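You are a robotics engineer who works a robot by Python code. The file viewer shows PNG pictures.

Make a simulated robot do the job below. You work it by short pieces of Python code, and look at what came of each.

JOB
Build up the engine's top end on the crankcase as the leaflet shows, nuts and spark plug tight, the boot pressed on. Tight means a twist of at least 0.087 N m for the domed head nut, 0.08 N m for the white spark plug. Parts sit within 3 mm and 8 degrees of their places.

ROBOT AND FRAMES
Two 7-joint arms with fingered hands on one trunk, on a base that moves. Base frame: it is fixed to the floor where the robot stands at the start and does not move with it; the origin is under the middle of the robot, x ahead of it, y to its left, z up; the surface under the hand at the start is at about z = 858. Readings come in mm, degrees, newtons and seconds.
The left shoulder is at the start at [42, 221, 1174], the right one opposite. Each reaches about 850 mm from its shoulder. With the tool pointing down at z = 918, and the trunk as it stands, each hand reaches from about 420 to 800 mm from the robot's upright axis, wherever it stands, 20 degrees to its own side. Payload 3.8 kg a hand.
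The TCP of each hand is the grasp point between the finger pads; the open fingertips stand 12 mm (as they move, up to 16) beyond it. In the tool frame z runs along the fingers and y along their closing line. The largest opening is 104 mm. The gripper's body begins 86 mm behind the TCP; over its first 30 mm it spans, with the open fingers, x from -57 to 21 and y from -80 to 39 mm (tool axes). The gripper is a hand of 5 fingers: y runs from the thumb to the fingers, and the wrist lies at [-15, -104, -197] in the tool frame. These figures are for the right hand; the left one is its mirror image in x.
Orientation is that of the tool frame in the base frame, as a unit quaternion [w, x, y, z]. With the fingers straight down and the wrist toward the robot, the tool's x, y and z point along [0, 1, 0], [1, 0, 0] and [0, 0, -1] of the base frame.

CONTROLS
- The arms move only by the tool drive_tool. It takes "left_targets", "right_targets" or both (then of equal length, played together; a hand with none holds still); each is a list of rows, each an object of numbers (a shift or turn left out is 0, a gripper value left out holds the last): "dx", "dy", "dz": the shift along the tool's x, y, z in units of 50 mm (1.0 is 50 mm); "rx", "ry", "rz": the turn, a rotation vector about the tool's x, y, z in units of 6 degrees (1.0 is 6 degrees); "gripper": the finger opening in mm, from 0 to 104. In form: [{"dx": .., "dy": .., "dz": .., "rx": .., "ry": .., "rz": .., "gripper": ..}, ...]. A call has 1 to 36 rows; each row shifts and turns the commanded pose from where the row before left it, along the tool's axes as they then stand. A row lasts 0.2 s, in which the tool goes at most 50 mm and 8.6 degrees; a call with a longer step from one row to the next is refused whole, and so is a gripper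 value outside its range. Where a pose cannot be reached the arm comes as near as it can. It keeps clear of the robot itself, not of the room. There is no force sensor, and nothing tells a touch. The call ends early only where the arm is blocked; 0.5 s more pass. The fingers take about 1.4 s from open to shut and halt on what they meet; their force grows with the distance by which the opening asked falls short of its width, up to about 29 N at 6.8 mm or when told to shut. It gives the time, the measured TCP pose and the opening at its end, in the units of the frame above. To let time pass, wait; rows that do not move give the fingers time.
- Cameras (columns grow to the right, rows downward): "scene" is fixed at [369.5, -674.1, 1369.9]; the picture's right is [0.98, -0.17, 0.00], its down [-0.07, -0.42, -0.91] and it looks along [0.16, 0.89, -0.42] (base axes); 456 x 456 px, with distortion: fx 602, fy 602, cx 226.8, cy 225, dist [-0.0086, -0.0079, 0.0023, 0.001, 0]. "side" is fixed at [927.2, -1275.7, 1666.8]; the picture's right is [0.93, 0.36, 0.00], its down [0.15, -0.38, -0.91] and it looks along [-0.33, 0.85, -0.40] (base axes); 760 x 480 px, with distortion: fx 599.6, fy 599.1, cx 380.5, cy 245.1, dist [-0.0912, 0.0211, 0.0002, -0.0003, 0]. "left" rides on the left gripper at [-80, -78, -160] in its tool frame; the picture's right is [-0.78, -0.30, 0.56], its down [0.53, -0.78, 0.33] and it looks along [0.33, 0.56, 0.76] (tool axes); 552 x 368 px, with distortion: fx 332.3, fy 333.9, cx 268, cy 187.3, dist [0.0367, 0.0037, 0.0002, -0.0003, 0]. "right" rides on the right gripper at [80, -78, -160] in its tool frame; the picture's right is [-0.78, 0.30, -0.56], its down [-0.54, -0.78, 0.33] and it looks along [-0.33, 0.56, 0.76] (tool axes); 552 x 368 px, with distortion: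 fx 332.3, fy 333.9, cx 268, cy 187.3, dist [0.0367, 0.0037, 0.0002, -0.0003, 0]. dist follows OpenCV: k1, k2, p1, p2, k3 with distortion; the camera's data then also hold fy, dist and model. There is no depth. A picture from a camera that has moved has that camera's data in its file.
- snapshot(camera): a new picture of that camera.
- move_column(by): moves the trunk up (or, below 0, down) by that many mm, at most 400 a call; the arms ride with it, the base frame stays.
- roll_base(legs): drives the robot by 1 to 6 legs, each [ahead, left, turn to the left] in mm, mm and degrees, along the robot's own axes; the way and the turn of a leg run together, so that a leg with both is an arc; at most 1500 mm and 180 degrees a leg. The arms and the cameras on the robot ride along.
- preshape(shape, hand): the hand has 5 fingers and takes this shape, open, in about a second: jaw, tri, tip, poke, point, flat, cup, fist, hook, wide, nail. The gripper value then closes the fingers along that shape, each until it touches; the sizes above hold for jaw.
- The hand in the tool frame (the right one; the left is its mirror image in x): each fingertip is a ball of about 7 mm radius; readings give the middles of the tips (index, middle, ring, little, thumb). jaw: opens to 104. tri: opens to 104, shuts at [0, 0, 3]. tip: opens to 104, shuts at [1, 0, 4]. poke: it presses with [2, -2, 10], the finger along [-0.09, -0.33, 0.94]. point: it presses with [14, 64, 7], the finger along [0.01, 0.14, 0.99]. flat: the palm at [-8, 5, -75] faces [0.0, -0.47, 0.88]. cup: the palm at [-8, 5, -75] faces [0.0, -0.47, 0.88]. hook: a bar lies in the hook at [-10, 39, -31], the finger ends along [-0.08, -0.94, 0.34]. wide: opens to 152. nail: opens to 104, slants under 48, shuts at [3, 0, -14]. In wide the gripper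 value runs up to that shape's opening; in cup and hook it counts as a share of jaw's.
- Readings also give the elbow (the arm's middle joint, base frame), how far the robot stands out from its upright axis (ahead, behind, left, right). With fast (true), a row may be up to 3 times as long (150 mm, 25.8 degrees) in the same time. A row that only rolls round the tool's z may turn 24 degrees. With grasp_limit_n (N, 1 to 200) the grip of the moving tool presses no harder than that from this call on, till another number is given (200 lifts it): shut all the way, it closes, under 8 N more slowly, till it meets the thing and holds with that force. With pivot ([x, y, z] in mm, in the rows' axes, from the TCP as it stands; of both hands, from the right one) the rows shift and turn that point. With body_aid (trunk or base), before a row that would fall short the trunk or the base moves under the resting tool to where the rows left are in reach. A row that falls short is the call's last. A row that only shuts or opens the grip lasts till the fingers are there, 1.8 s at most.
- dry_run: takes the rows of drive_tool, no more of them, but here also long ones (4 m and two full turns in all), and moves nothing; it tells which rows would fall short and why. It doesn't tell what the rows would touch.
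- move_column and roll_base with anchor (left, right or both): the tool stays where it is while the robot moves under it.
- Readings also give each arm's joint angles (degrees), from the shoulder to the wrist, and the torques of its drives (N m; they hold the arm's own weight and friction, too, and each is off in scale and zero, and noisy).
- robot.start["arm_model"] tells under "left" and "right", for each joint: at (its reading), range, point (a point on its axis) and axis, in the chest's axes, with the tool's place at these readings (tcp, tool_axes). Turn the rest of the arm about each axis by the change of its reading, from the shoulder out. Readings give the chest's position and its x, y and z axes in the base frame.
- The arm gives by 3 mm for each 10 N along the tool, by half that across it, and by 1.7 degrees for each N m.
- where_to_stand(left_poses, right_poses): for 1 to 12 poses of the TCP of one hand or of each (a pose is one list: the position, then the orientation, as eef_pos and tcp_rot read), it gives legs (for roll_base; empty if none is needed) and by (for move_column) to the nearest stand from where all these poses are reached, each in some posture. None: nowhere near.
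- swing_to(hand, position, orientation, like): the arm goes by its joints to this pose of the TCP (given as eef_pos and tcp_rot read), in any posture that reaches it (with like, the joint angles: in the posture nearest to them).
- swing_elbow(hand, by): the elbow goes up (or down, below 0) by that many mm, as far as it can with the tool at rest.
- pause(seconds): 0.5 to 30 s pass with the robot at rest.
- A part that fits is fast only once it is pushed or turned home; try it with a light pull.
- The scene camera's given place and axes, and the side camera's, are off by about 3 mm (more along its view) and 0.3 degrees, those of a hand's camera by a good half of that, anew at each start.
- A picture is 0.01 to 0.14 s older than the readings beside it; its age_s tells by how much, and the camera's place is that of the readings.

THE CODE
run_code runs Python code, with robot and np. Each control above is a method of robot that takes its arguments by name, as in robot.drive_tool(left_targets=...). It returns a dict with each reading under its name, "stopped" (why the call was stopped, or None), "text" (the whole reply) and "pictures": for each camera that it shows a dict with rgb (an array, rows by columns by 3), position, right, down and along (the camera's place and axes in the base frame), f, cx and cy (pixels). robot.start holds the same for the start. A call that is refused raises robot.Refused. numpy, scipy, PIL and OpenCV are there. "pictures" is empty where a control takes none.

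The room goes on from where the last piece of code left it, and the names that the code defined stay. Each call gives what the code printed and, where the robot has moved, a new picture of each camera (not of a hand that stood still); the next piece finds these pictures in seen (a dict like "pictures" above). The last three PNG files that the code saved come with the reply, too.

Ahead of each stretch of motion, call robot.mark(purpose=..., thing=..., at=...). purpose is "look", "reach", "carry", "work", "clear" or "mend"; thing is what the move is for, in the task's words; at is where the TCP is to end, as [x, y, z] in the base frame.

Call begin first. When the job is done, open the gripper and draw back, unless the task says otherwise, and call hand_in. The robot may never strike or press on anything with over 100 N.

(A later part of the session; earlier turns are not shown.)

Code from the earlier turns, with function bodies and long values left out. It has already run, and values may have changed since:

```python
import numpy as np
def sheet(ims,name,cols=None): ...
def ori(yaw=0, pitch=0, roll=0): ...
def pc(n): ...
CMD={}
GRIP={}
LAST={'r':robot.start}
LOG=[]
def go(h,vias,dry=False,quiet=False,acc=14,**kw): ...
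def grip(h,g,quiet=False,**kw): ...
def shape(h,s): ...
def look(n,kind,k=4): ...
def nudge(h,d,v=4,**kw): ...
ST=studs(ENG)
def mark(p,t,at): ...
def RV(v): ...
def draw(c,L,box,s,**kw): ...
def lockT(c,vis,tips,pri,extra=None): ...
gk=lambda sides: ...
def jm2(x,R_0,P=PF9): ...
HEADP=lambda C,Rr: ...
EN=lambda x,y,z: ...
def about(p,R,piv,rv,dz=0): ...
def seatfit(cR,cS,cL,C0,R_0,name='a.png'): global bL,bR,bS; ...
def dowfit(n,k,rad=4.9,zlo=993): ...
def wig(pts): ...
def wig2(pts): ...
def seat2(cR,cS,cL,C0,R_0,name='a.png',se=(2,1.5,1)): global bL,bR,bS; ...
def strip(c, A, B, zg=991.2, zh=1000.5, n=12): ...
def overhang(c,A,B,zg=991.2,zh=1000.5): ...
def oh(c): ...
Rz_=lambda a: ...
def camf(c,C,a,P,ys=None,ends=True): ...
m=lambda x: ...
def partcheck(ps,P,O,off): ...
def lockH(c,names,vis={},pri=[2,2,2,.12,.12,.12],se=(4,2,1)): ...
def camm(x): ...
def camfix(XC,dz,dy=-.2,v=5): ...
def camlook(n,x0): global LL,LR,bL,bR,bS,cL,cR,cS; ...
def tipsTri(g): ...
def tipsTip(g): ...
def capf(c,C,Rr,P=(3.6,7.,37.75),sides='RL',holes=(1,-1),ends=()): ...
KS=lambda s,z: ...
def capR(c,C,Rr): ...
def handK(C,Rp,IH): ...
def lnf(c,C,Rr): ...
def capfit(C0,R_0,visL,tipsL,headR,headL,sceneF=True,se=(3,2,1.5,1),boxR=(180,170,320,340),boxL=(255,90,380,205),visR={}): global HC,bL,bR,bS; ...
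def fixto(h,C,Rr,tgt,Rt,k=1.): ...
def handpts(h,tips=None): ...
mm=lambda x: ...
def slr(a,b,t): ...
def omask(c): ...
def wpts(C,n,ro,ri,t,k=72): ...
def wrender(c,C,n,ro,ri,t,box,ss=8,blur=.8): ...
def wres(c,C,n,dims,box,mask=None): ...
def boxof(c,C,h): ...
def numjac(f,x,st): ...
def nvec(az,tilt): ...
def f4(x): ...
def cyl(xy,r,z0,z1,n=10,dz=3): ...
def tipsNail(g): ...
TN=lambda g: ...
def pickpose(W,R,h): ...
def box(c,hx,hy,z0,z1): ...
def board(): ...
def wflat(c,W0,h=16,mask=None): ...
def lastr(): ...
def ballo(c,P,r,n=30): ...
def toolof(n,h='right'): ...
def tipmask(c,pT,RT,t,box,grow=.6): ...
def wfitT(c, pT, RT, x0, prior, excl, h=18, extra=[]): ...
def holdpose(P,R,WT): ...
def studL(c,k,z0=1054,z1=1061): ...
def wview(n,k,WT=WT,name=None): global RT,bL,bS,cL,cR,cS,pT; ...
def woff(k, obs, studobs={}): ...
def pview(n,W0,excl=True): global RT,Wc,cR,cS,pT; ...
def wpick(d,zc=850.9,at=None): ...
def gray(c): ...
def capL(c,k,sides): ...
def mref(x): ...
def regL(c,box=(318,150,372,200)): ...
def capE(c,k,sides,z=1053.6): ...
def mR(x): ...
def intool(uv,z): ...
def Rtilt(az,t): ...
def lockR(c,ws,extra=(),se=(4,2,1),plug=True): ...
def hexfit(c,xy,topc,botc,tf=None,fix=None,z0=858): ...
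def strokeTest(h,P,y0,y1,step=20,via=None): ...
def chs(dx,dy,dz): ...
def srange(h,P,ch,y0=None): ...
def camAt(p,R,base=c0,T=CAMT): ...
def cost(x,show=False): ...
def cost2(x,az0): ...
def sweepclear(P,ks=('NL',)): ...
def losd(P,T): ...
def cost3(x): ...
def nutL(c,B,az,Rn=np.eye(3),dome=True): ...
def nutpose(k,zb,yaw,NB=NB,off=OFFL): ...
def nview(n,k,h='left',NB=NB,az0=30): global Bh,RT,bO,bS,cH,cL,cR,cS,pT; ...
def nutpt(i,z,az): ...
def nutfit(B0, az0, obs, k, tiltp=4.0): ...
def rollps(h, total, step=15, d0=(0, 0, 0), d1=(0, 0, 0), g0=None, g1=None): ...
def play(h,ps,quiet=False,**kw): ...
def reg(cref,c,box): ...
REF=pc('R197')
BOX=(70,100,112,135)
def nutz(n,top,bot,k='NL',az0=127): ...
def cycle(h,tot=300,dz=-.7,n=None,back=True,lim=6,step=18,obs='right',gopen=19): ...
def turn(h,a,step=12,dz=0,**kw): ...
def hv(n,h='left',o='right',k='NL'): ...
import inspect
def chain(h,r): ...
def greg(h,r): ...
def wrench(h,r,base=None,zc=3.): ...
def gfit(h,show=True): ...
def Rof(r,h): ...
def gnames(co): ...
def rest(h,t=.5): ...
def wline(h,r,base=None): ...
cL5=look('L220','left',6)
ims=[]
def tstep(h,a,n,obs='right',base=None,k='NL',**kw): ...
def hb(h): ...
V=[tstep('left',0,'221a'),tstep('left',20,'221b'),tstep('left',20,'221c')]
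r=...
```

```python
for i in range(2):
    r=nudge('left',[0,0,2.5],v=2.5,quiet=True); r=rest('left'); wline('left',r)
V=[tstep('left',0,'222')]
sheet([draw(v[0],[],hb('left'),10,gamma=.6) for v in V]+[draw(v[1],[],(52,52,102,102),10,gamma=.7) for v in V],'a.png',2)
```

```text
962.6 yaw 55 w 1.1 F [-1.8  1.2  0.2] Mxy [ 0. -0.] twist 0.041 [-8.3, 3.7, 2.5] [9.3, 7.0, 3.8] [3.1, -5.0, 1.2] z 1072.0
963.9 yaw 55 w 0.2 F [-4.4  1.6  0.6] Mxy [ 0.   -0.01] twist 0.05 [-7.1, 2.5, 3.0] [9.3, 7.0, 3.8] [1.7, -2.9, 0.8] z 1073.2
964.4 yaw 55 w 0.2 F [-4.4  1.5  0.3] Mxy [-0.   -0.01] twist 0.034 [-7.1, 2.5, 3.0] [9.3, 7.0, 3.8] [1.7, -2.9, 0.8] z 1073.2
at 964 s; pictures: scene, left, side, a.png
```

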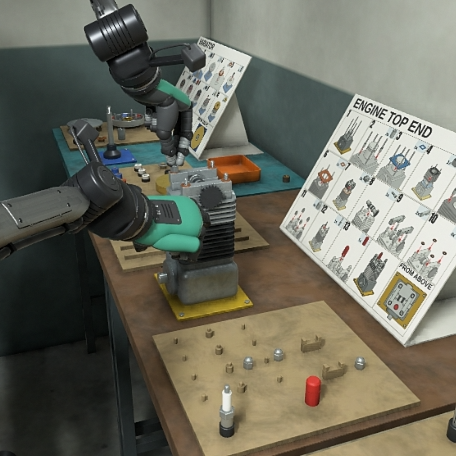

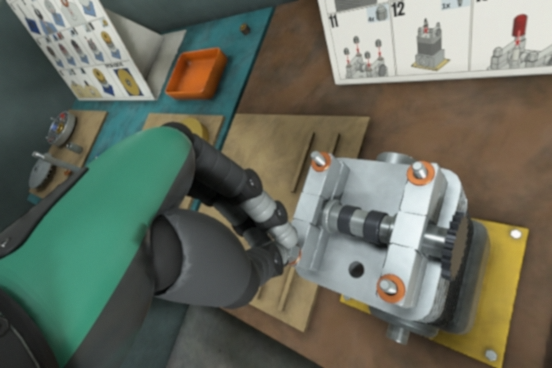

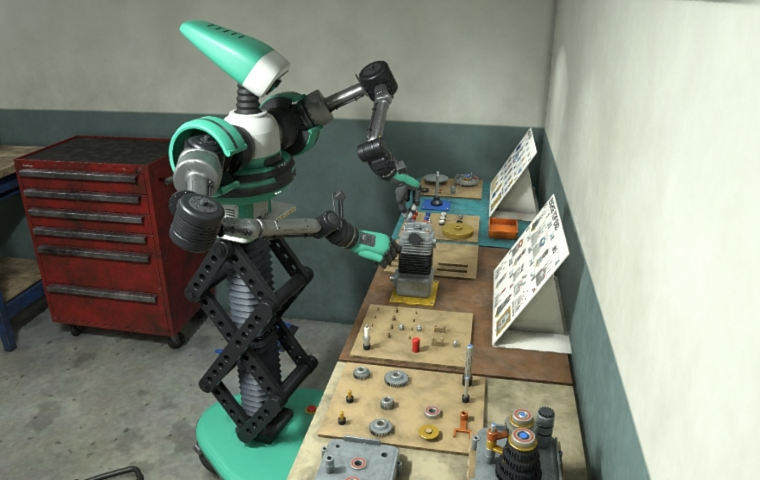

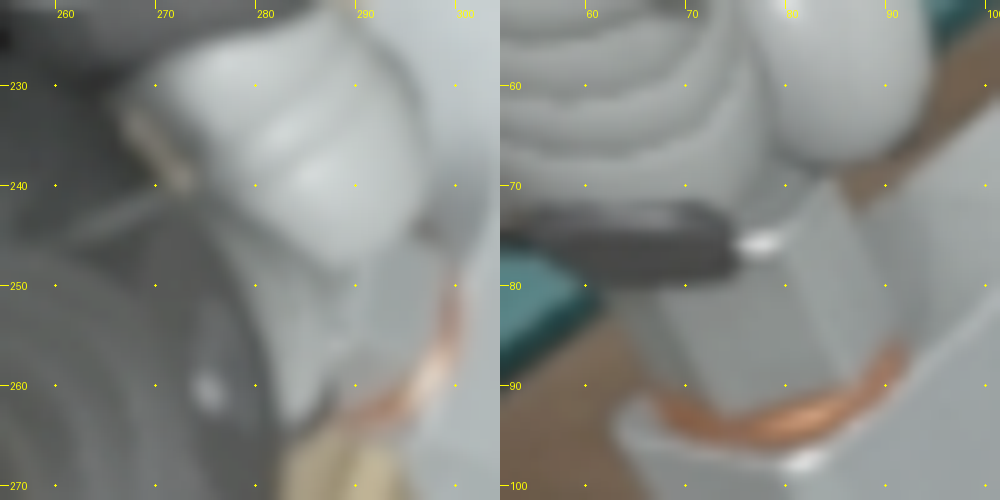

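```python
mark('work','domed head nut',[437.7,204.3,1065])
C0=np.array([437.2,203.9,1064.9])      # commanded TCP that centres the left hand on the NL nut
def ecc(yaw,ex_,ey_,z=None,C=None):
    C=C0 if C is None else C; R=ori(yaw,0); p=C+R@[ex_,ey_,0]
    if z is not None: p[2]=z
    return p,R
grip('left',19,quiet=True,grasp_limit_n=200)
p,R=ecc(100,0,0); r=go('left',[dict(p=p,R=R,v=8)],quiet=True); r=rest('left'); dB=wline('left',r); print(r['left_eef_pos'])
V=[(look('H223a','left',4),look('O223a','right',4))]
for ey_ in (7,12):
    p,R=ecc(100,0,ey_); go('left',[dict(p=p,R=R,v=5)],quiet=True); r=rest('left'); wline('left',r,dB); print('  nut in tool',(Rof(r,'left').T@(np.array([*ST['NL'],1060])-r['left_eef_pos'])).round(1))
    V.append((look('H223_%d'%ey_,'left',4),look('O223_%d'%ey_,'right',4)))
sheet([draw(v[0],[],(250,225,310,285),9,gamma=.6) for v in V]+[draw(v[1],[],(48,48,108,108),9,gamma=.7) for v in V],'a.png',3)
```

```text
968.0 yaw 100 w 19.4 F [ 0.1  0.  -0.6] Mxy [0. 0.] twist 0.028 [-8.6, 15.6, 4.4] [8.5, 17.1, 3.4] [-0.5, -17.7, 2.8] z 1066.2
[439.2, 204.2, 1066.2]
969.3 yaw 100 w 19.5 F [0.3 0.5 0.2] Mxy [-0.  0.] twist -0.039 [-8.6, 15.6, 4.4] [8.5, 17.1, 3.4] [-0.5, -17.7, 2.8] z 1065.7
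  nut in tool [-0.5 -5.7  5.7]
970.8 yaw 100 w 18.5 F [0.3 3.7 0.3] Mxy [-0.01 -0.  ] twist -0.024 [-8.6, 15.6, 4.4] [8.5, 17.1, 3.4] [0.1, -19.5, 4.0] z 1066.1
  nut in tool [ 1.2 -9.   6.2]
at 971 s; pictures: scene, left, side, a.png
```

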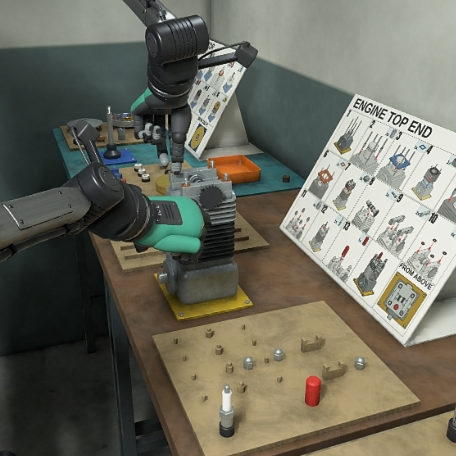

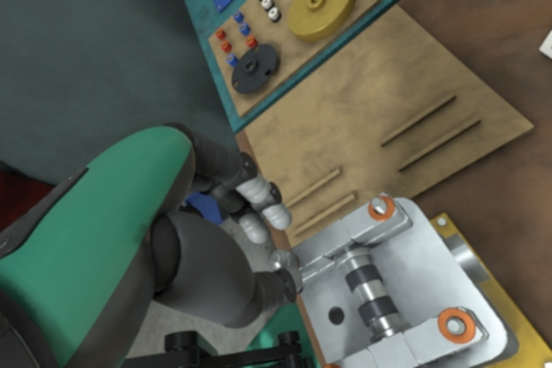

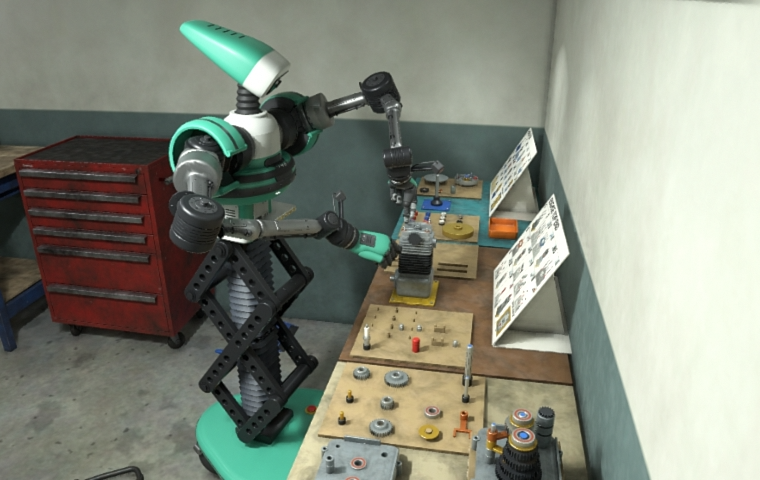

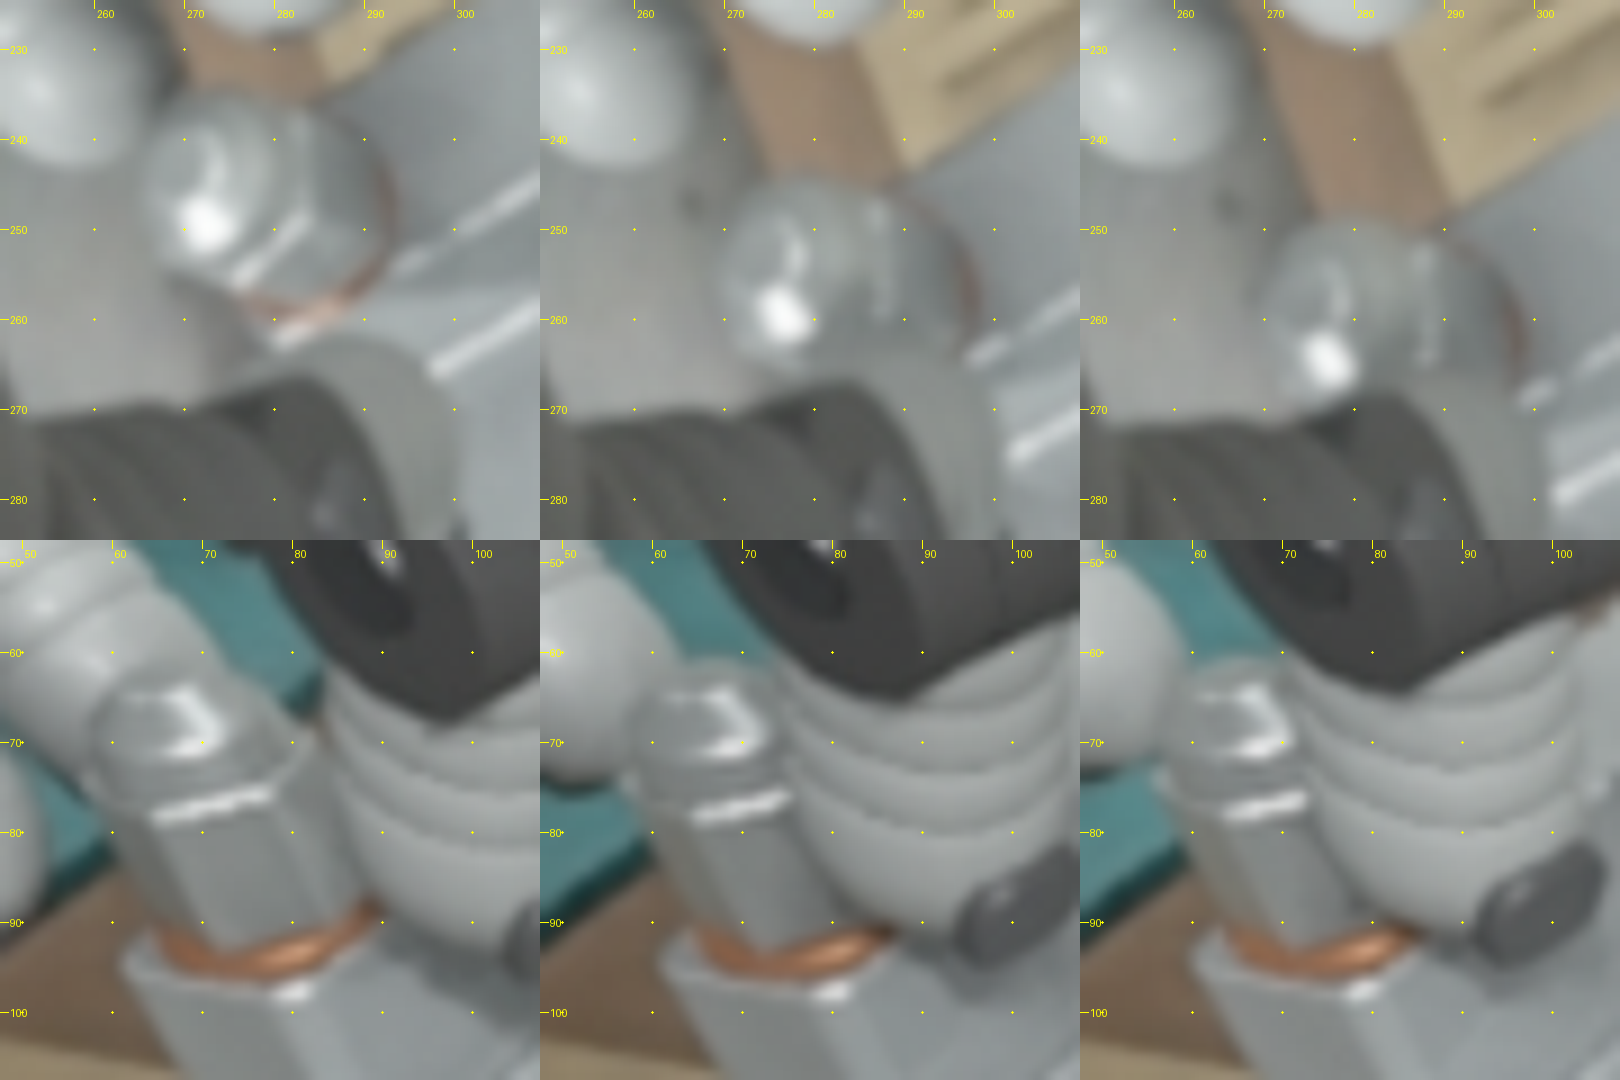

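```python
V=V[-1:]
for ey_ in (16,20):
    p,R=ecc(100,0,ey_); go('left',[dict(p=p,R=R,v=4)],quiet=True); r=rest('left'); wline('left',r,dB); print('  nut in tool',(Rof(r,'left').T@(np.array([*ST['NL'],1060])-r['left_eef_pos'])).round(1))
    V.append((look('H223_%d'%ey_,'left',4),look('O223_%d'%ey_,'right',4)))
sheet([draw(v[0],[],(255,240,315,300),9,gamma=.6) for v in V]+[draw(v[1],[],(48,48,108,108),9,gamma=.7) for v in V],'a.png',3)
```

```text
972.0 yaw 100 w 20.8 F [ 1.2  8.3 -1.6] Mxy [-0.01  0.  ] twist -0.012 [-8.6, 15.6, 4.4] [8.5, 17.1, 3.4] [-0.2, -22.2, 2.7] z 1066.2
  nut in tool [  0.8 -10.8   6.3]
973.3 yaw 100 w 19.1 F [ 2.1 13.8 -2.6] Mxy [-0.01  0.  ] twist 0.026 [-8.6, 15.6, 4.4] [8.5, 17.1, 3.4] [-0.2, -20.6, 3.2] z 1066.5
  nut in tool [ -0.2 -11.2   6.6]
at 973 s; pictures: scene, side, a.png
```

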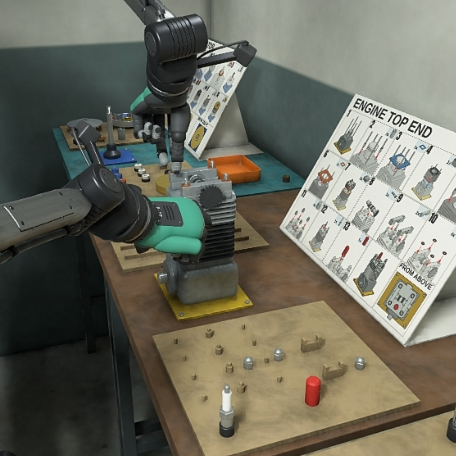

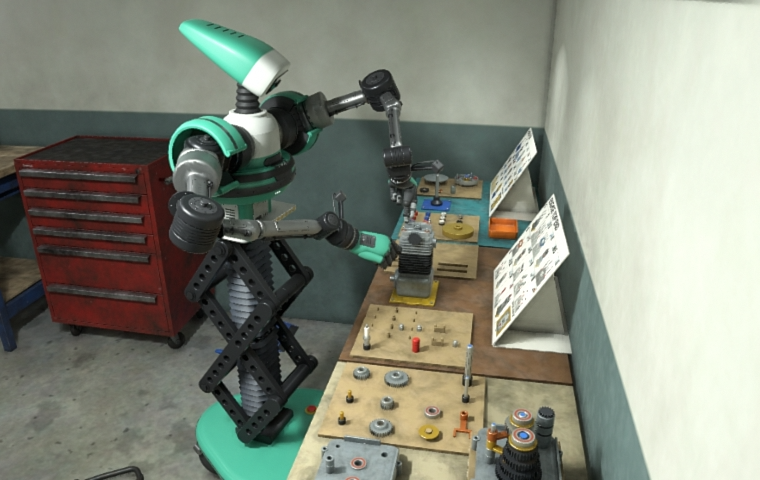

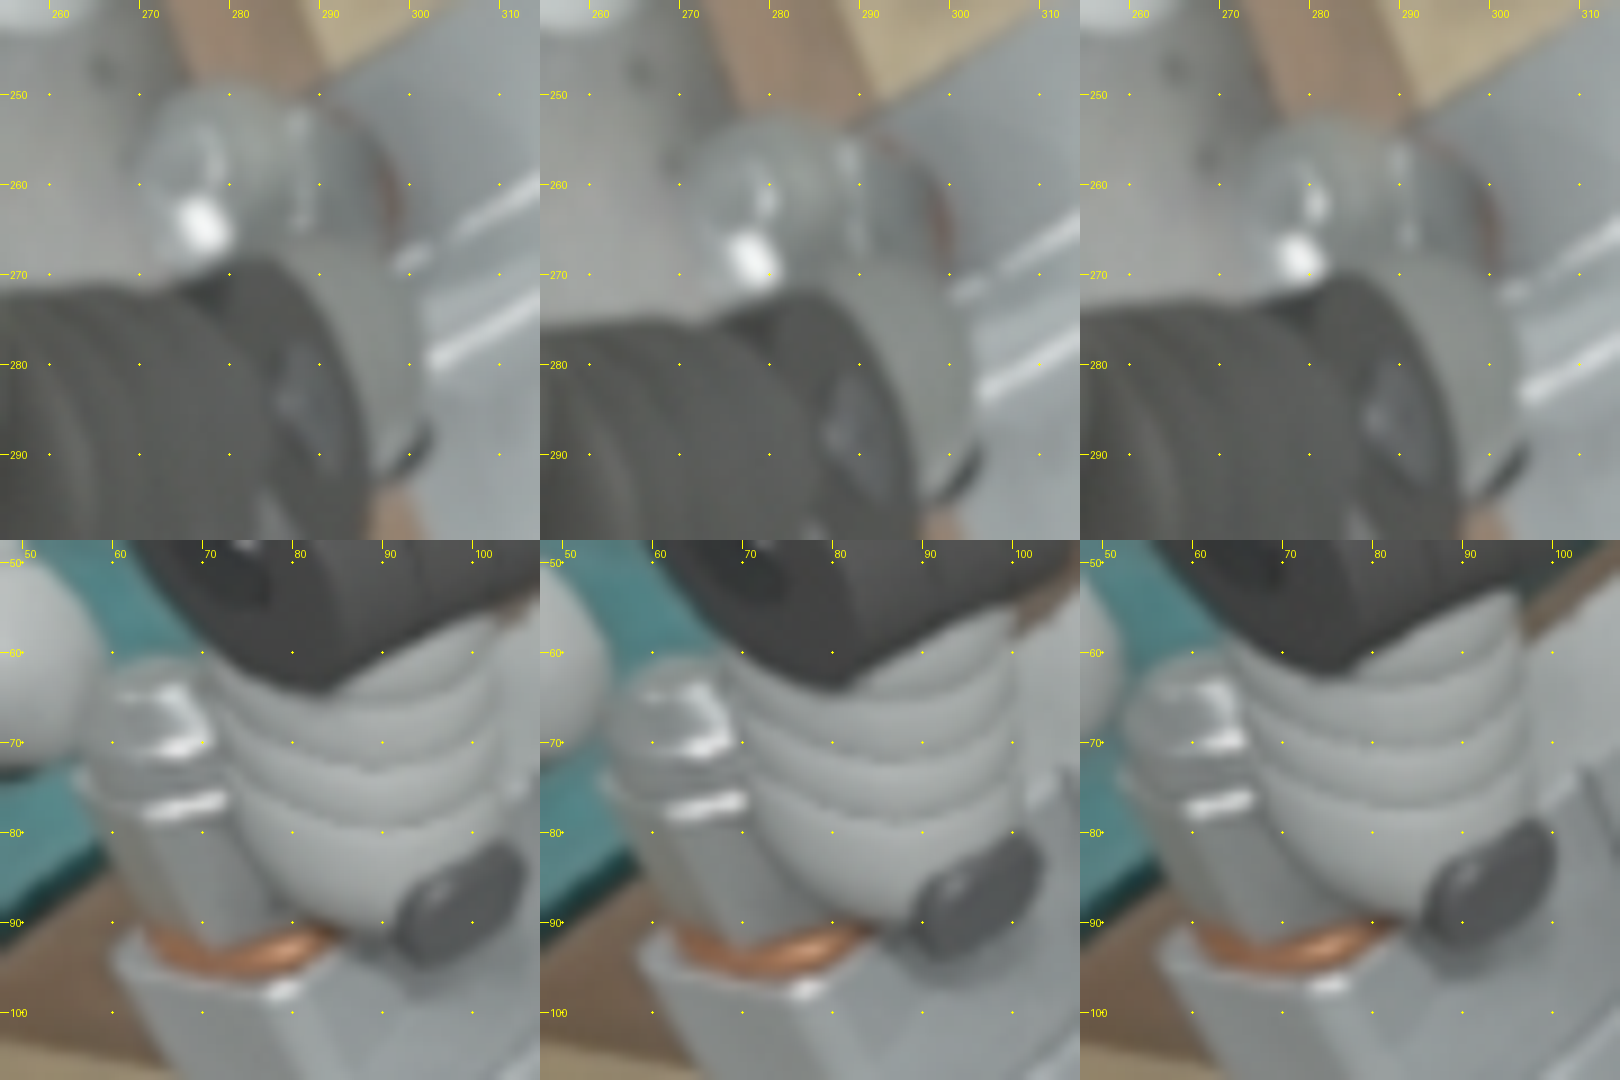

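```python
V=V[-1:]
for ex_ in (4,8):
    p,R=ecc(100,ex_,20); go('left',[dict(p=p,R=R,v=4)],quiet=True); r=rest('left'); wline('left',r,dB); print('  nut in tool',(Rof(r,'left').T@(np.array([*ST['NL'],1060])-r['left_eef_pos'])).round(1))
    V.append((look('H224_%d'%ex_,'left',4),look('O224_%d'%ex_,'right',4)))
sheet([draw(v[0],[],(255,240,315,300),9,gamma=.6) for v in V]+[draw(v[1],[],(48,48,108,108),9,gamma=.7) for v in V],'a.png',3)
cS2=look('S224','scene',6); print('engine shift in scene',reg(pc('S216'),cS2,(168,225,250,300)), 'chest',r['chest position'],r['robot x, y, heading'])
```

```text
974.6 yaw 100 w 18.9 F [ 5.3 16.4 -4. ] Mxy [-0.01  0.  ] twist 0.018 [-8.6, 15.6, 4.4] [8.5, 17.1, 3.4] [-0.5, -18.7, 3.3] z 1066.9
  nut in tool [-1.9 -9.7  7. ]
976.5 yaw 100 w 20.8 F [-1.9  0.5  0. ] Mxy [-0.01 -0.01] twist -0.046 [-8.6, 15.6, 4.4] [8.5, 17.1, 3.4] [-0.8, -22.5, 3.6] z 1065.1
  nut in tool [-10.2 -16.5   5.1]
engine shift in scene [-0.01  0.03] chest [-20.2, 106.4, 1276.7] [-0.6, 108.8, -0.3]
at 977 s; pictures: scene, left, side, a.png
```

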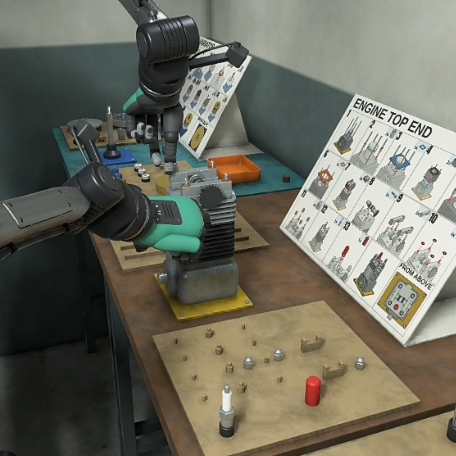

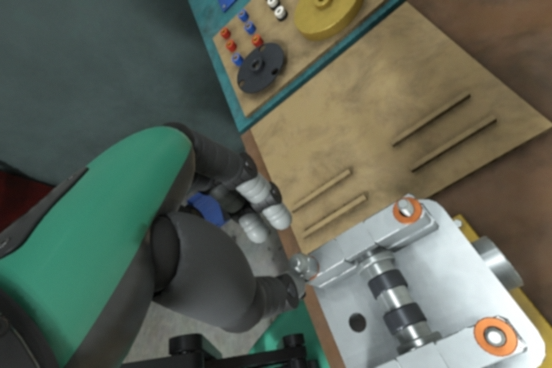

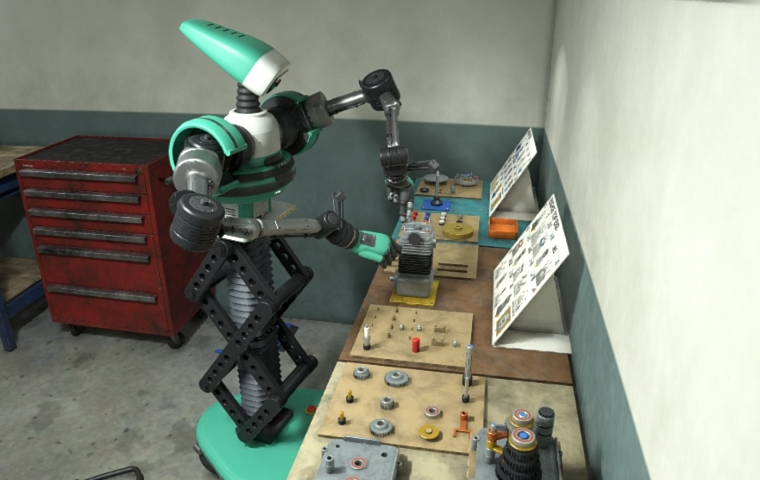

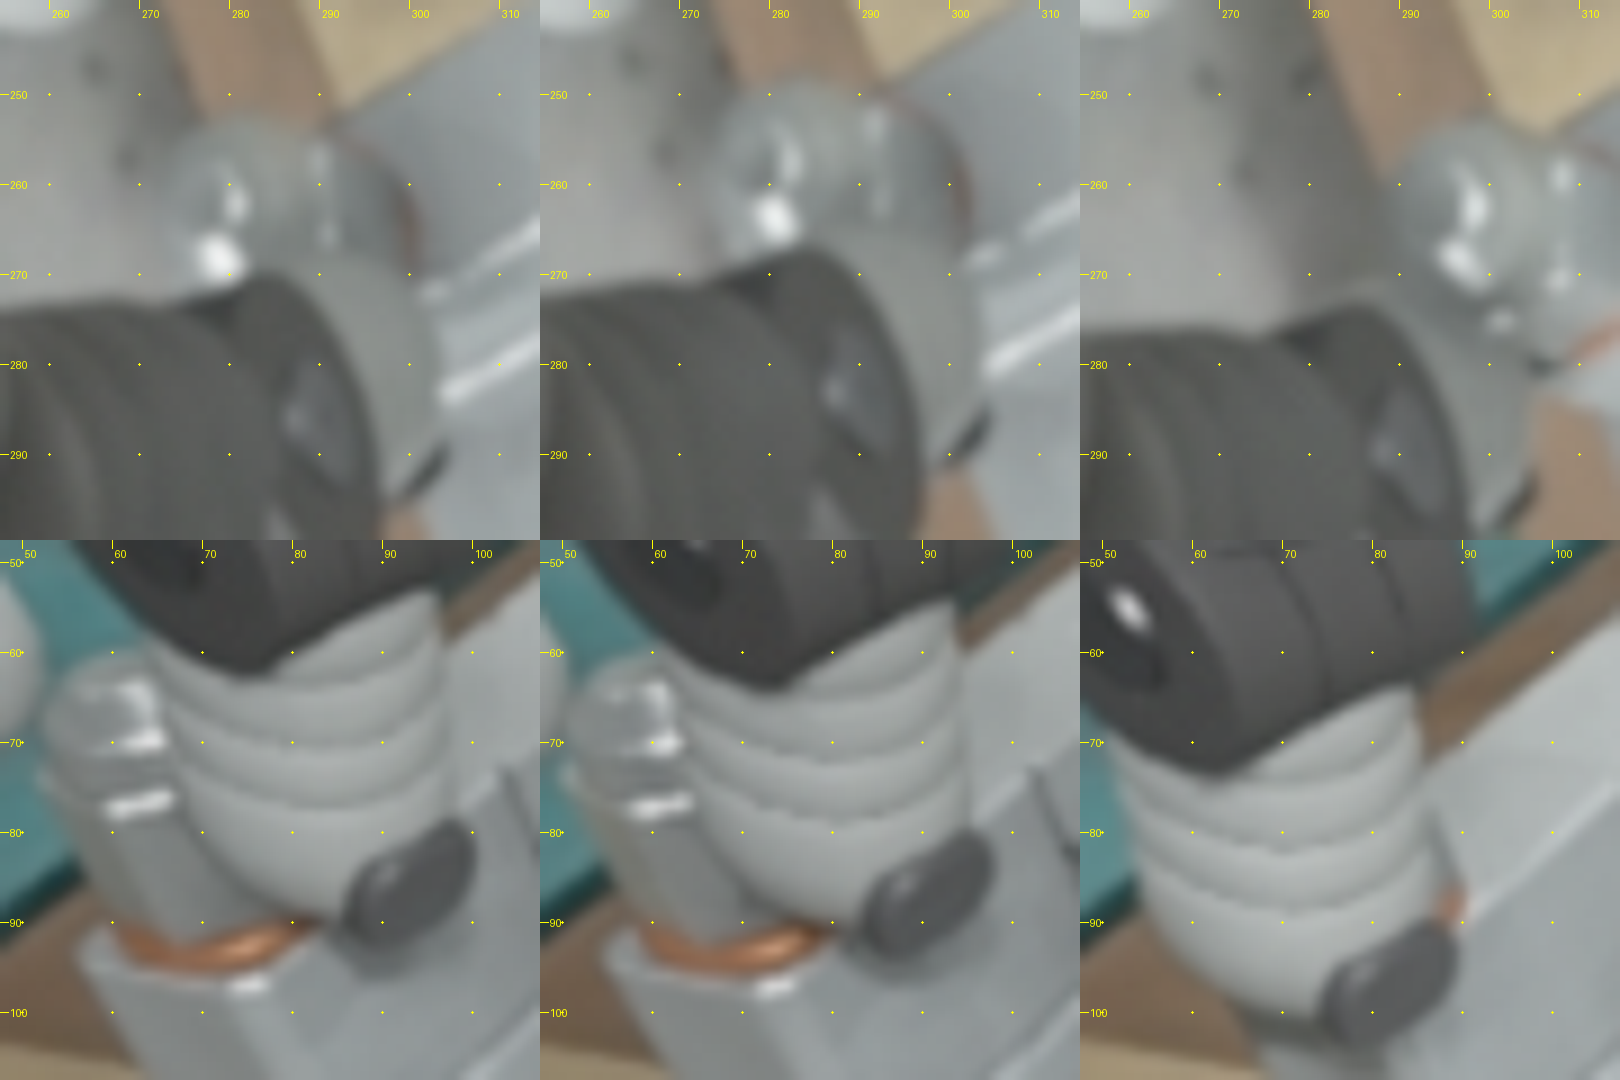

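```python
print([ (e[3]['time_s'],e[3]['chest position']) for e in LOG[-10:] if e[3].get('rest')])
vi=[dict(p=ecc(100,12,14)[0],R=ori(100,0),v=7),dict(p=ecc(100,9,1)[0],v=7),dict(p=ecc(100,0,0)[0],v=7)]
go('left',vi,quiet=True); r=rest('left'); wline('left',r,dB)
look('H225','left',5); look('O225','right',8)
ims=[]
for n in ['R220','O223a','O225']:
    s_=reg(REF,pc(n),BOX); print(n,s_.round(2)); ims.append(draw(pc(n),[],(56+s_[0],56+s_[1],100+s_[0],100+s_[1]),13,gamma=.7))
ims+=[draw(pc(n),[],(255,222,305,272),11.4,gamma=.6) for n in('L220','H223a','H225')]
sheet(ims,'a.png',3)
```

```text
[(970.8, [-20.4, 105.2, 1275.0]), (972.0, [-19.9, 105.1, 1276.4]), (973.3, [-18.9, 103.6, 1277.6]), (974.6, [-18.7, 102.8, 1276.2]), (976.5, [-20.2, 106.4, 1276.7])]
979.1 yaw 100 w 20.8 F [ 0.  -0.1  0.1] Mxy [-0.01 -0.  ] twist -0.037 [-8.9, 17.2, 3.4] [8.5, 17.1, 3.4] [-0.5, -18.5, 2.7] z 1064.2
R220 [-0.18  1.13]
O223a [-0.22  1.11]
O225 [-0.21  1.09]
at 979 s; pictures: scene, left, side, a.png
```

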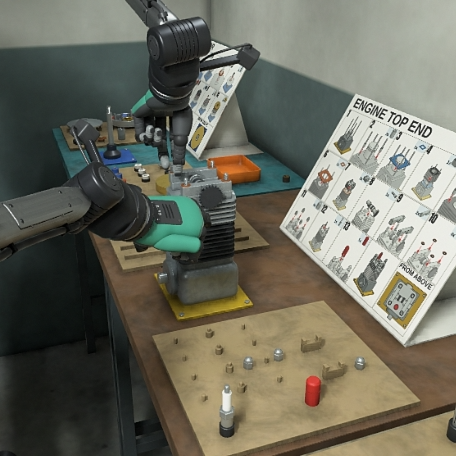

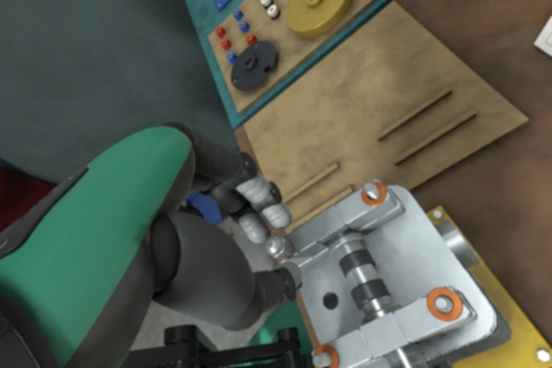

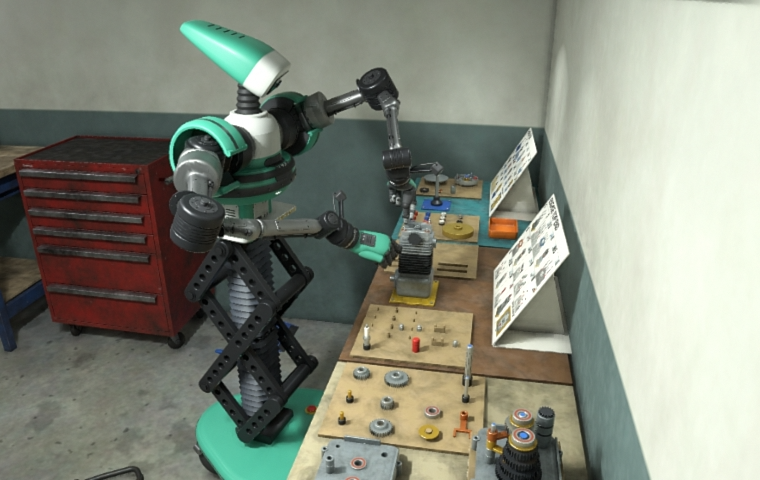

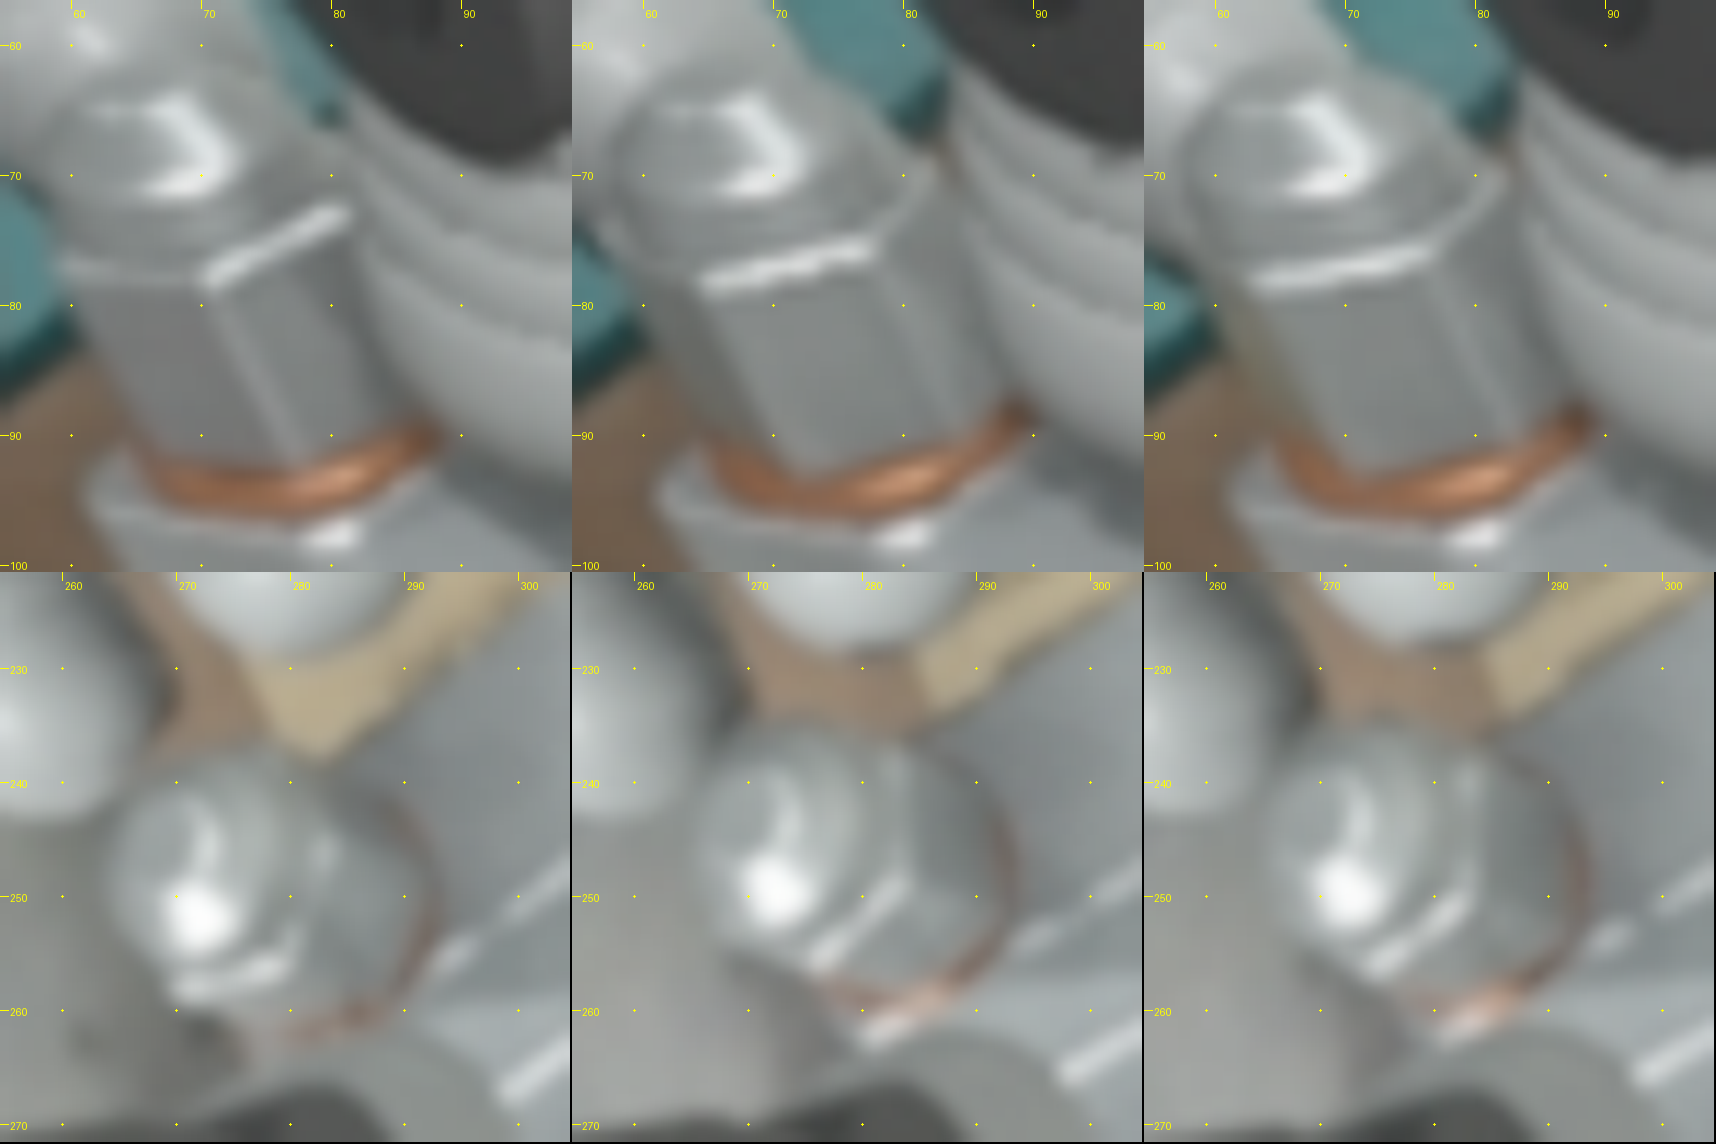

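```python
mark('work','domed head nut',[437.2,203.9,1063.6])
p,R=ecc(100,0,0,1063.8); go('left',[dict(p=p,R=R,v=3)],quiet=True)
grip('left',1,quiet=True,grasp_limit_n=14)
V=[tstep('left',0,'226a'),tstep('left',15,'226b'),tstep('left',15,'226c')]
sheet([draw(v[0],[],hb('left'),10,gamma=.6) for v in V]+[draw(v[1],[],(52,52,102,102),10,gamma=.7) for v in V],'a.png',3)
```

```text
981.5 yaw 100 w 0.2 F [1.1 4.3 1.6] Mxy [ 0. -0.] twist -0.04 [-7.7, -5.1, 1.2] [9.0, 8.0, 2.9] [-0.4, -2.8, 2.5] z 1064.5
983.1 yaw 85 w 0.2 F [ 0.1  8.1 -0.9] Mxy [-0.   -0.01] twist 0.038 [-5.7, -7.3, 0.8] [9.5, 0.7, 2.0] [2.5, -0.8, 0.8] z 1064.8
984.5 yaw 70 w 0.2 F [-2.6  7.6 -1.2] Mxy [-0.01 -0.01] twist 0.063 [-6.1, -7.2, 0.2] [7.9, 1.6, 0.3] [2.6, -1.3, 0.8] z 1064.0
at 985 s; pictures: scene, left, side, a.png
```

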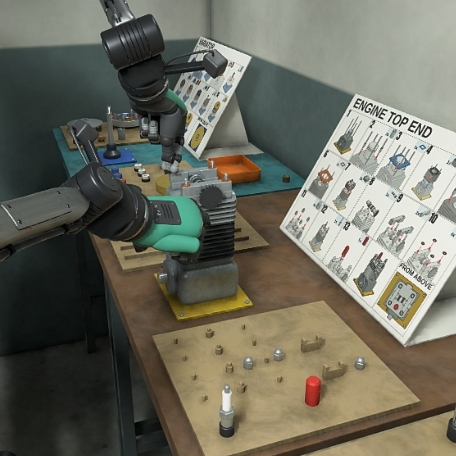

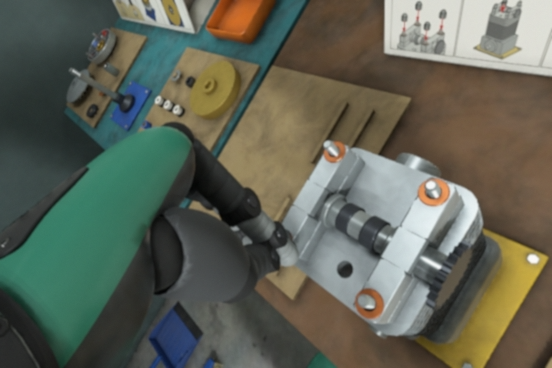

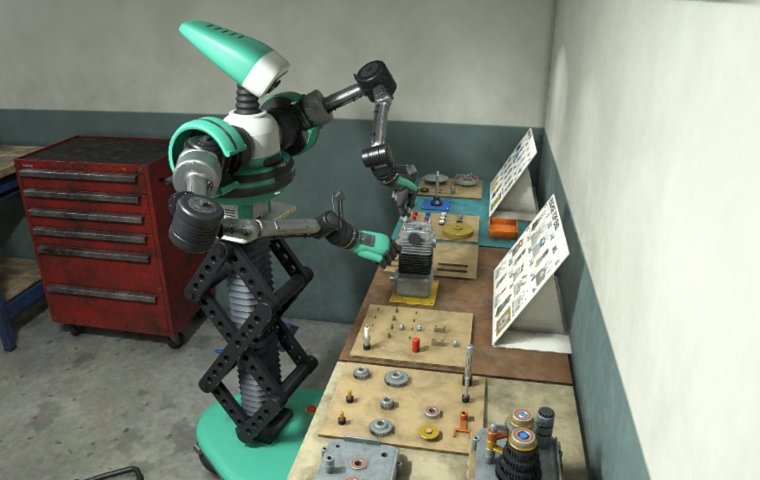

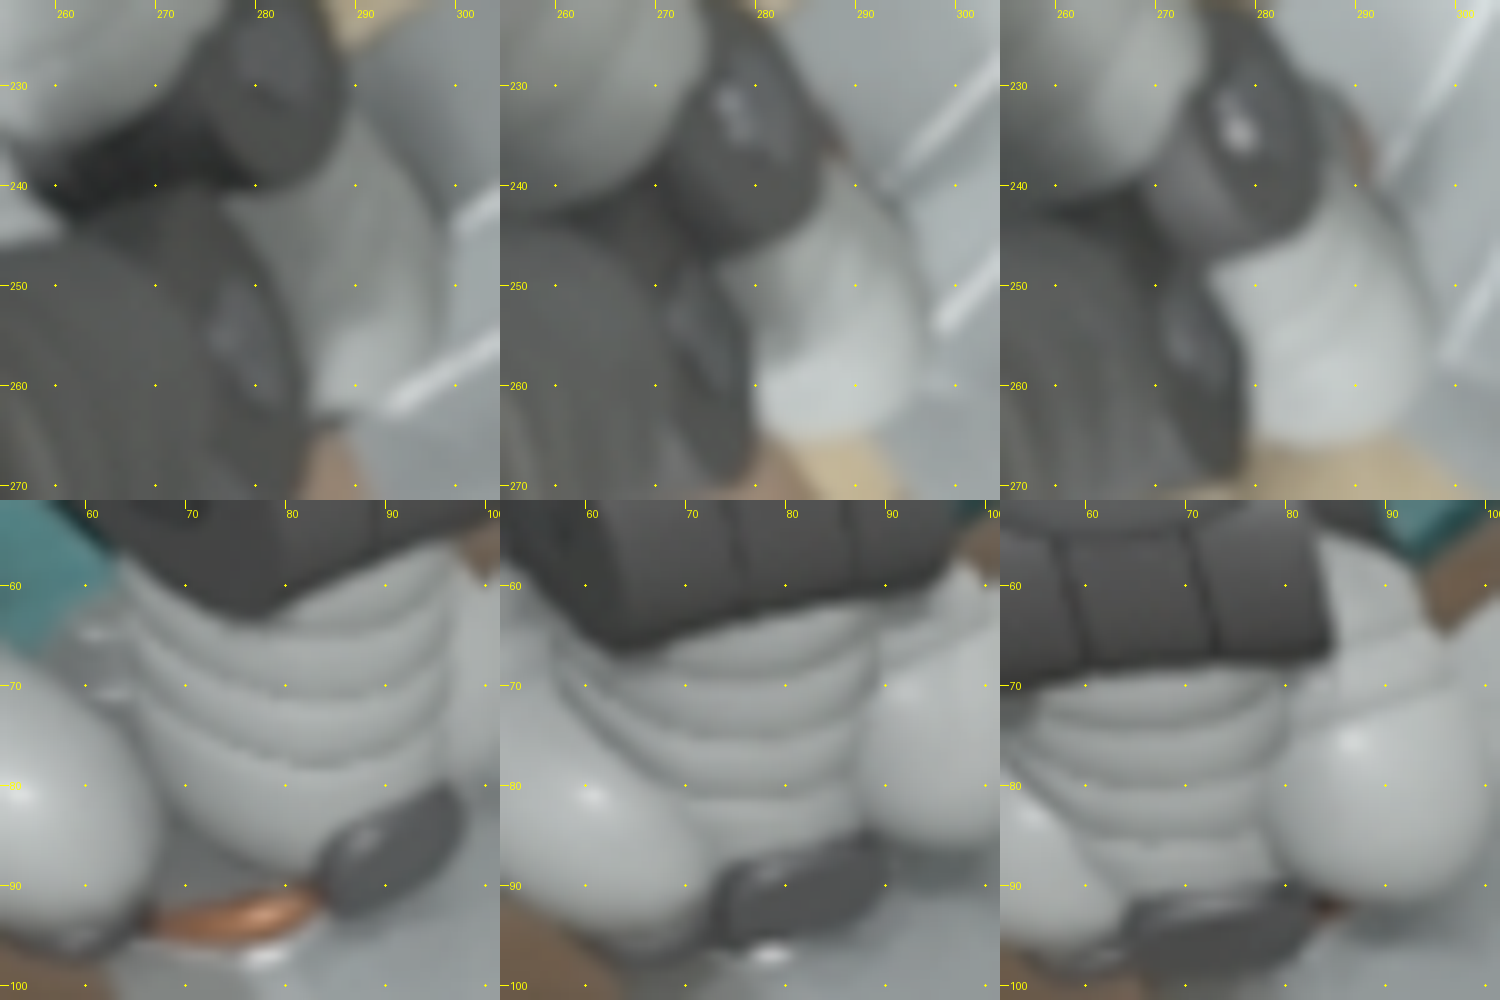

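```python
mark('mend','domed head nut',[437.2,203.9,1088])
p=CMD['left'][0]
r=go('left',[dict(p=p+[0,0,10],g=1,v=5),dict(p=p+[0,0,24],R=ori(90,0),g=24,v=8)],quiet=True); wline('left',r)
r=shape('left','tip'); r=LAST['r']; print(r['left_fingertips'],GRIP)
look('O227','right',8)
ims=[]
for n in ['O223a','O225','O227']:
    s_=reg(REF,pc(n),BOX); print(n,s_.round(2)); ims.append(draw(pc(n),[],(56+s_[0],56+s_[1],100+s_[0],100+s_[1]),13,gamma=.7))
sheet(ims,'a.png',3)
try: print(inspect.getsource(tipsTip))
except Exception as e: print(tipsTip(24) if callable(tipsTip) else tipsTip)
```

```text
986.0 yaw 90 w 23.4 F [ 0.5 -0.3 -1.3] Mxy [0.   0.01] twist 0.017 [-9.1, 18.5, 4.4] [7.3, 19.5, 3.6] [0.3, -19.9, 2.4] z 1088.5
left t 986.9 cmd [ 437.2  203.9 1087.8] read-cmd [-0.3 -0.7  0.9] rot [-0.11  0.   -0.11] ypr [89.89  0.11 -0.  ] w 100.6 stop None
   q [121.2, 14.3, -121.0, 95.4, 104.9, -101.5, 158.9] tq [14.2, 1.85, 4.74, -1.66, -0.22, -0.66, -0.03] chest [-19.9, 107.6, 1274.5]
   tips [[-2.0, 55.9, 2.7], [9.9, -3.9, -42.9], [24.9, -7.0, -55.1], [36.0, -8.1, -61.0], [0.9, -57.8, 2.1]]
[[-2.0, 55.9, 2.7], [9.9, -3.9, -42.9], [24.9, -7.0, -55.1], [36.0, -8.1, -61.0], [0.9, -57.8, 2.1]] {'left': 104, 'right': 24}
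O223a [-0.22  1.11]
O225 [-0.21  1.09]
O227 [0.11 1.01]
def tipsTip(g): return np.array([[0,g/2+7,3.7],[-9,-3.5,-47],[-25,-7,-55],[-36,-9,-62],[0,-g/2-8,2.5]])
at 987 s; pictures: scene, left, side, a.png
```

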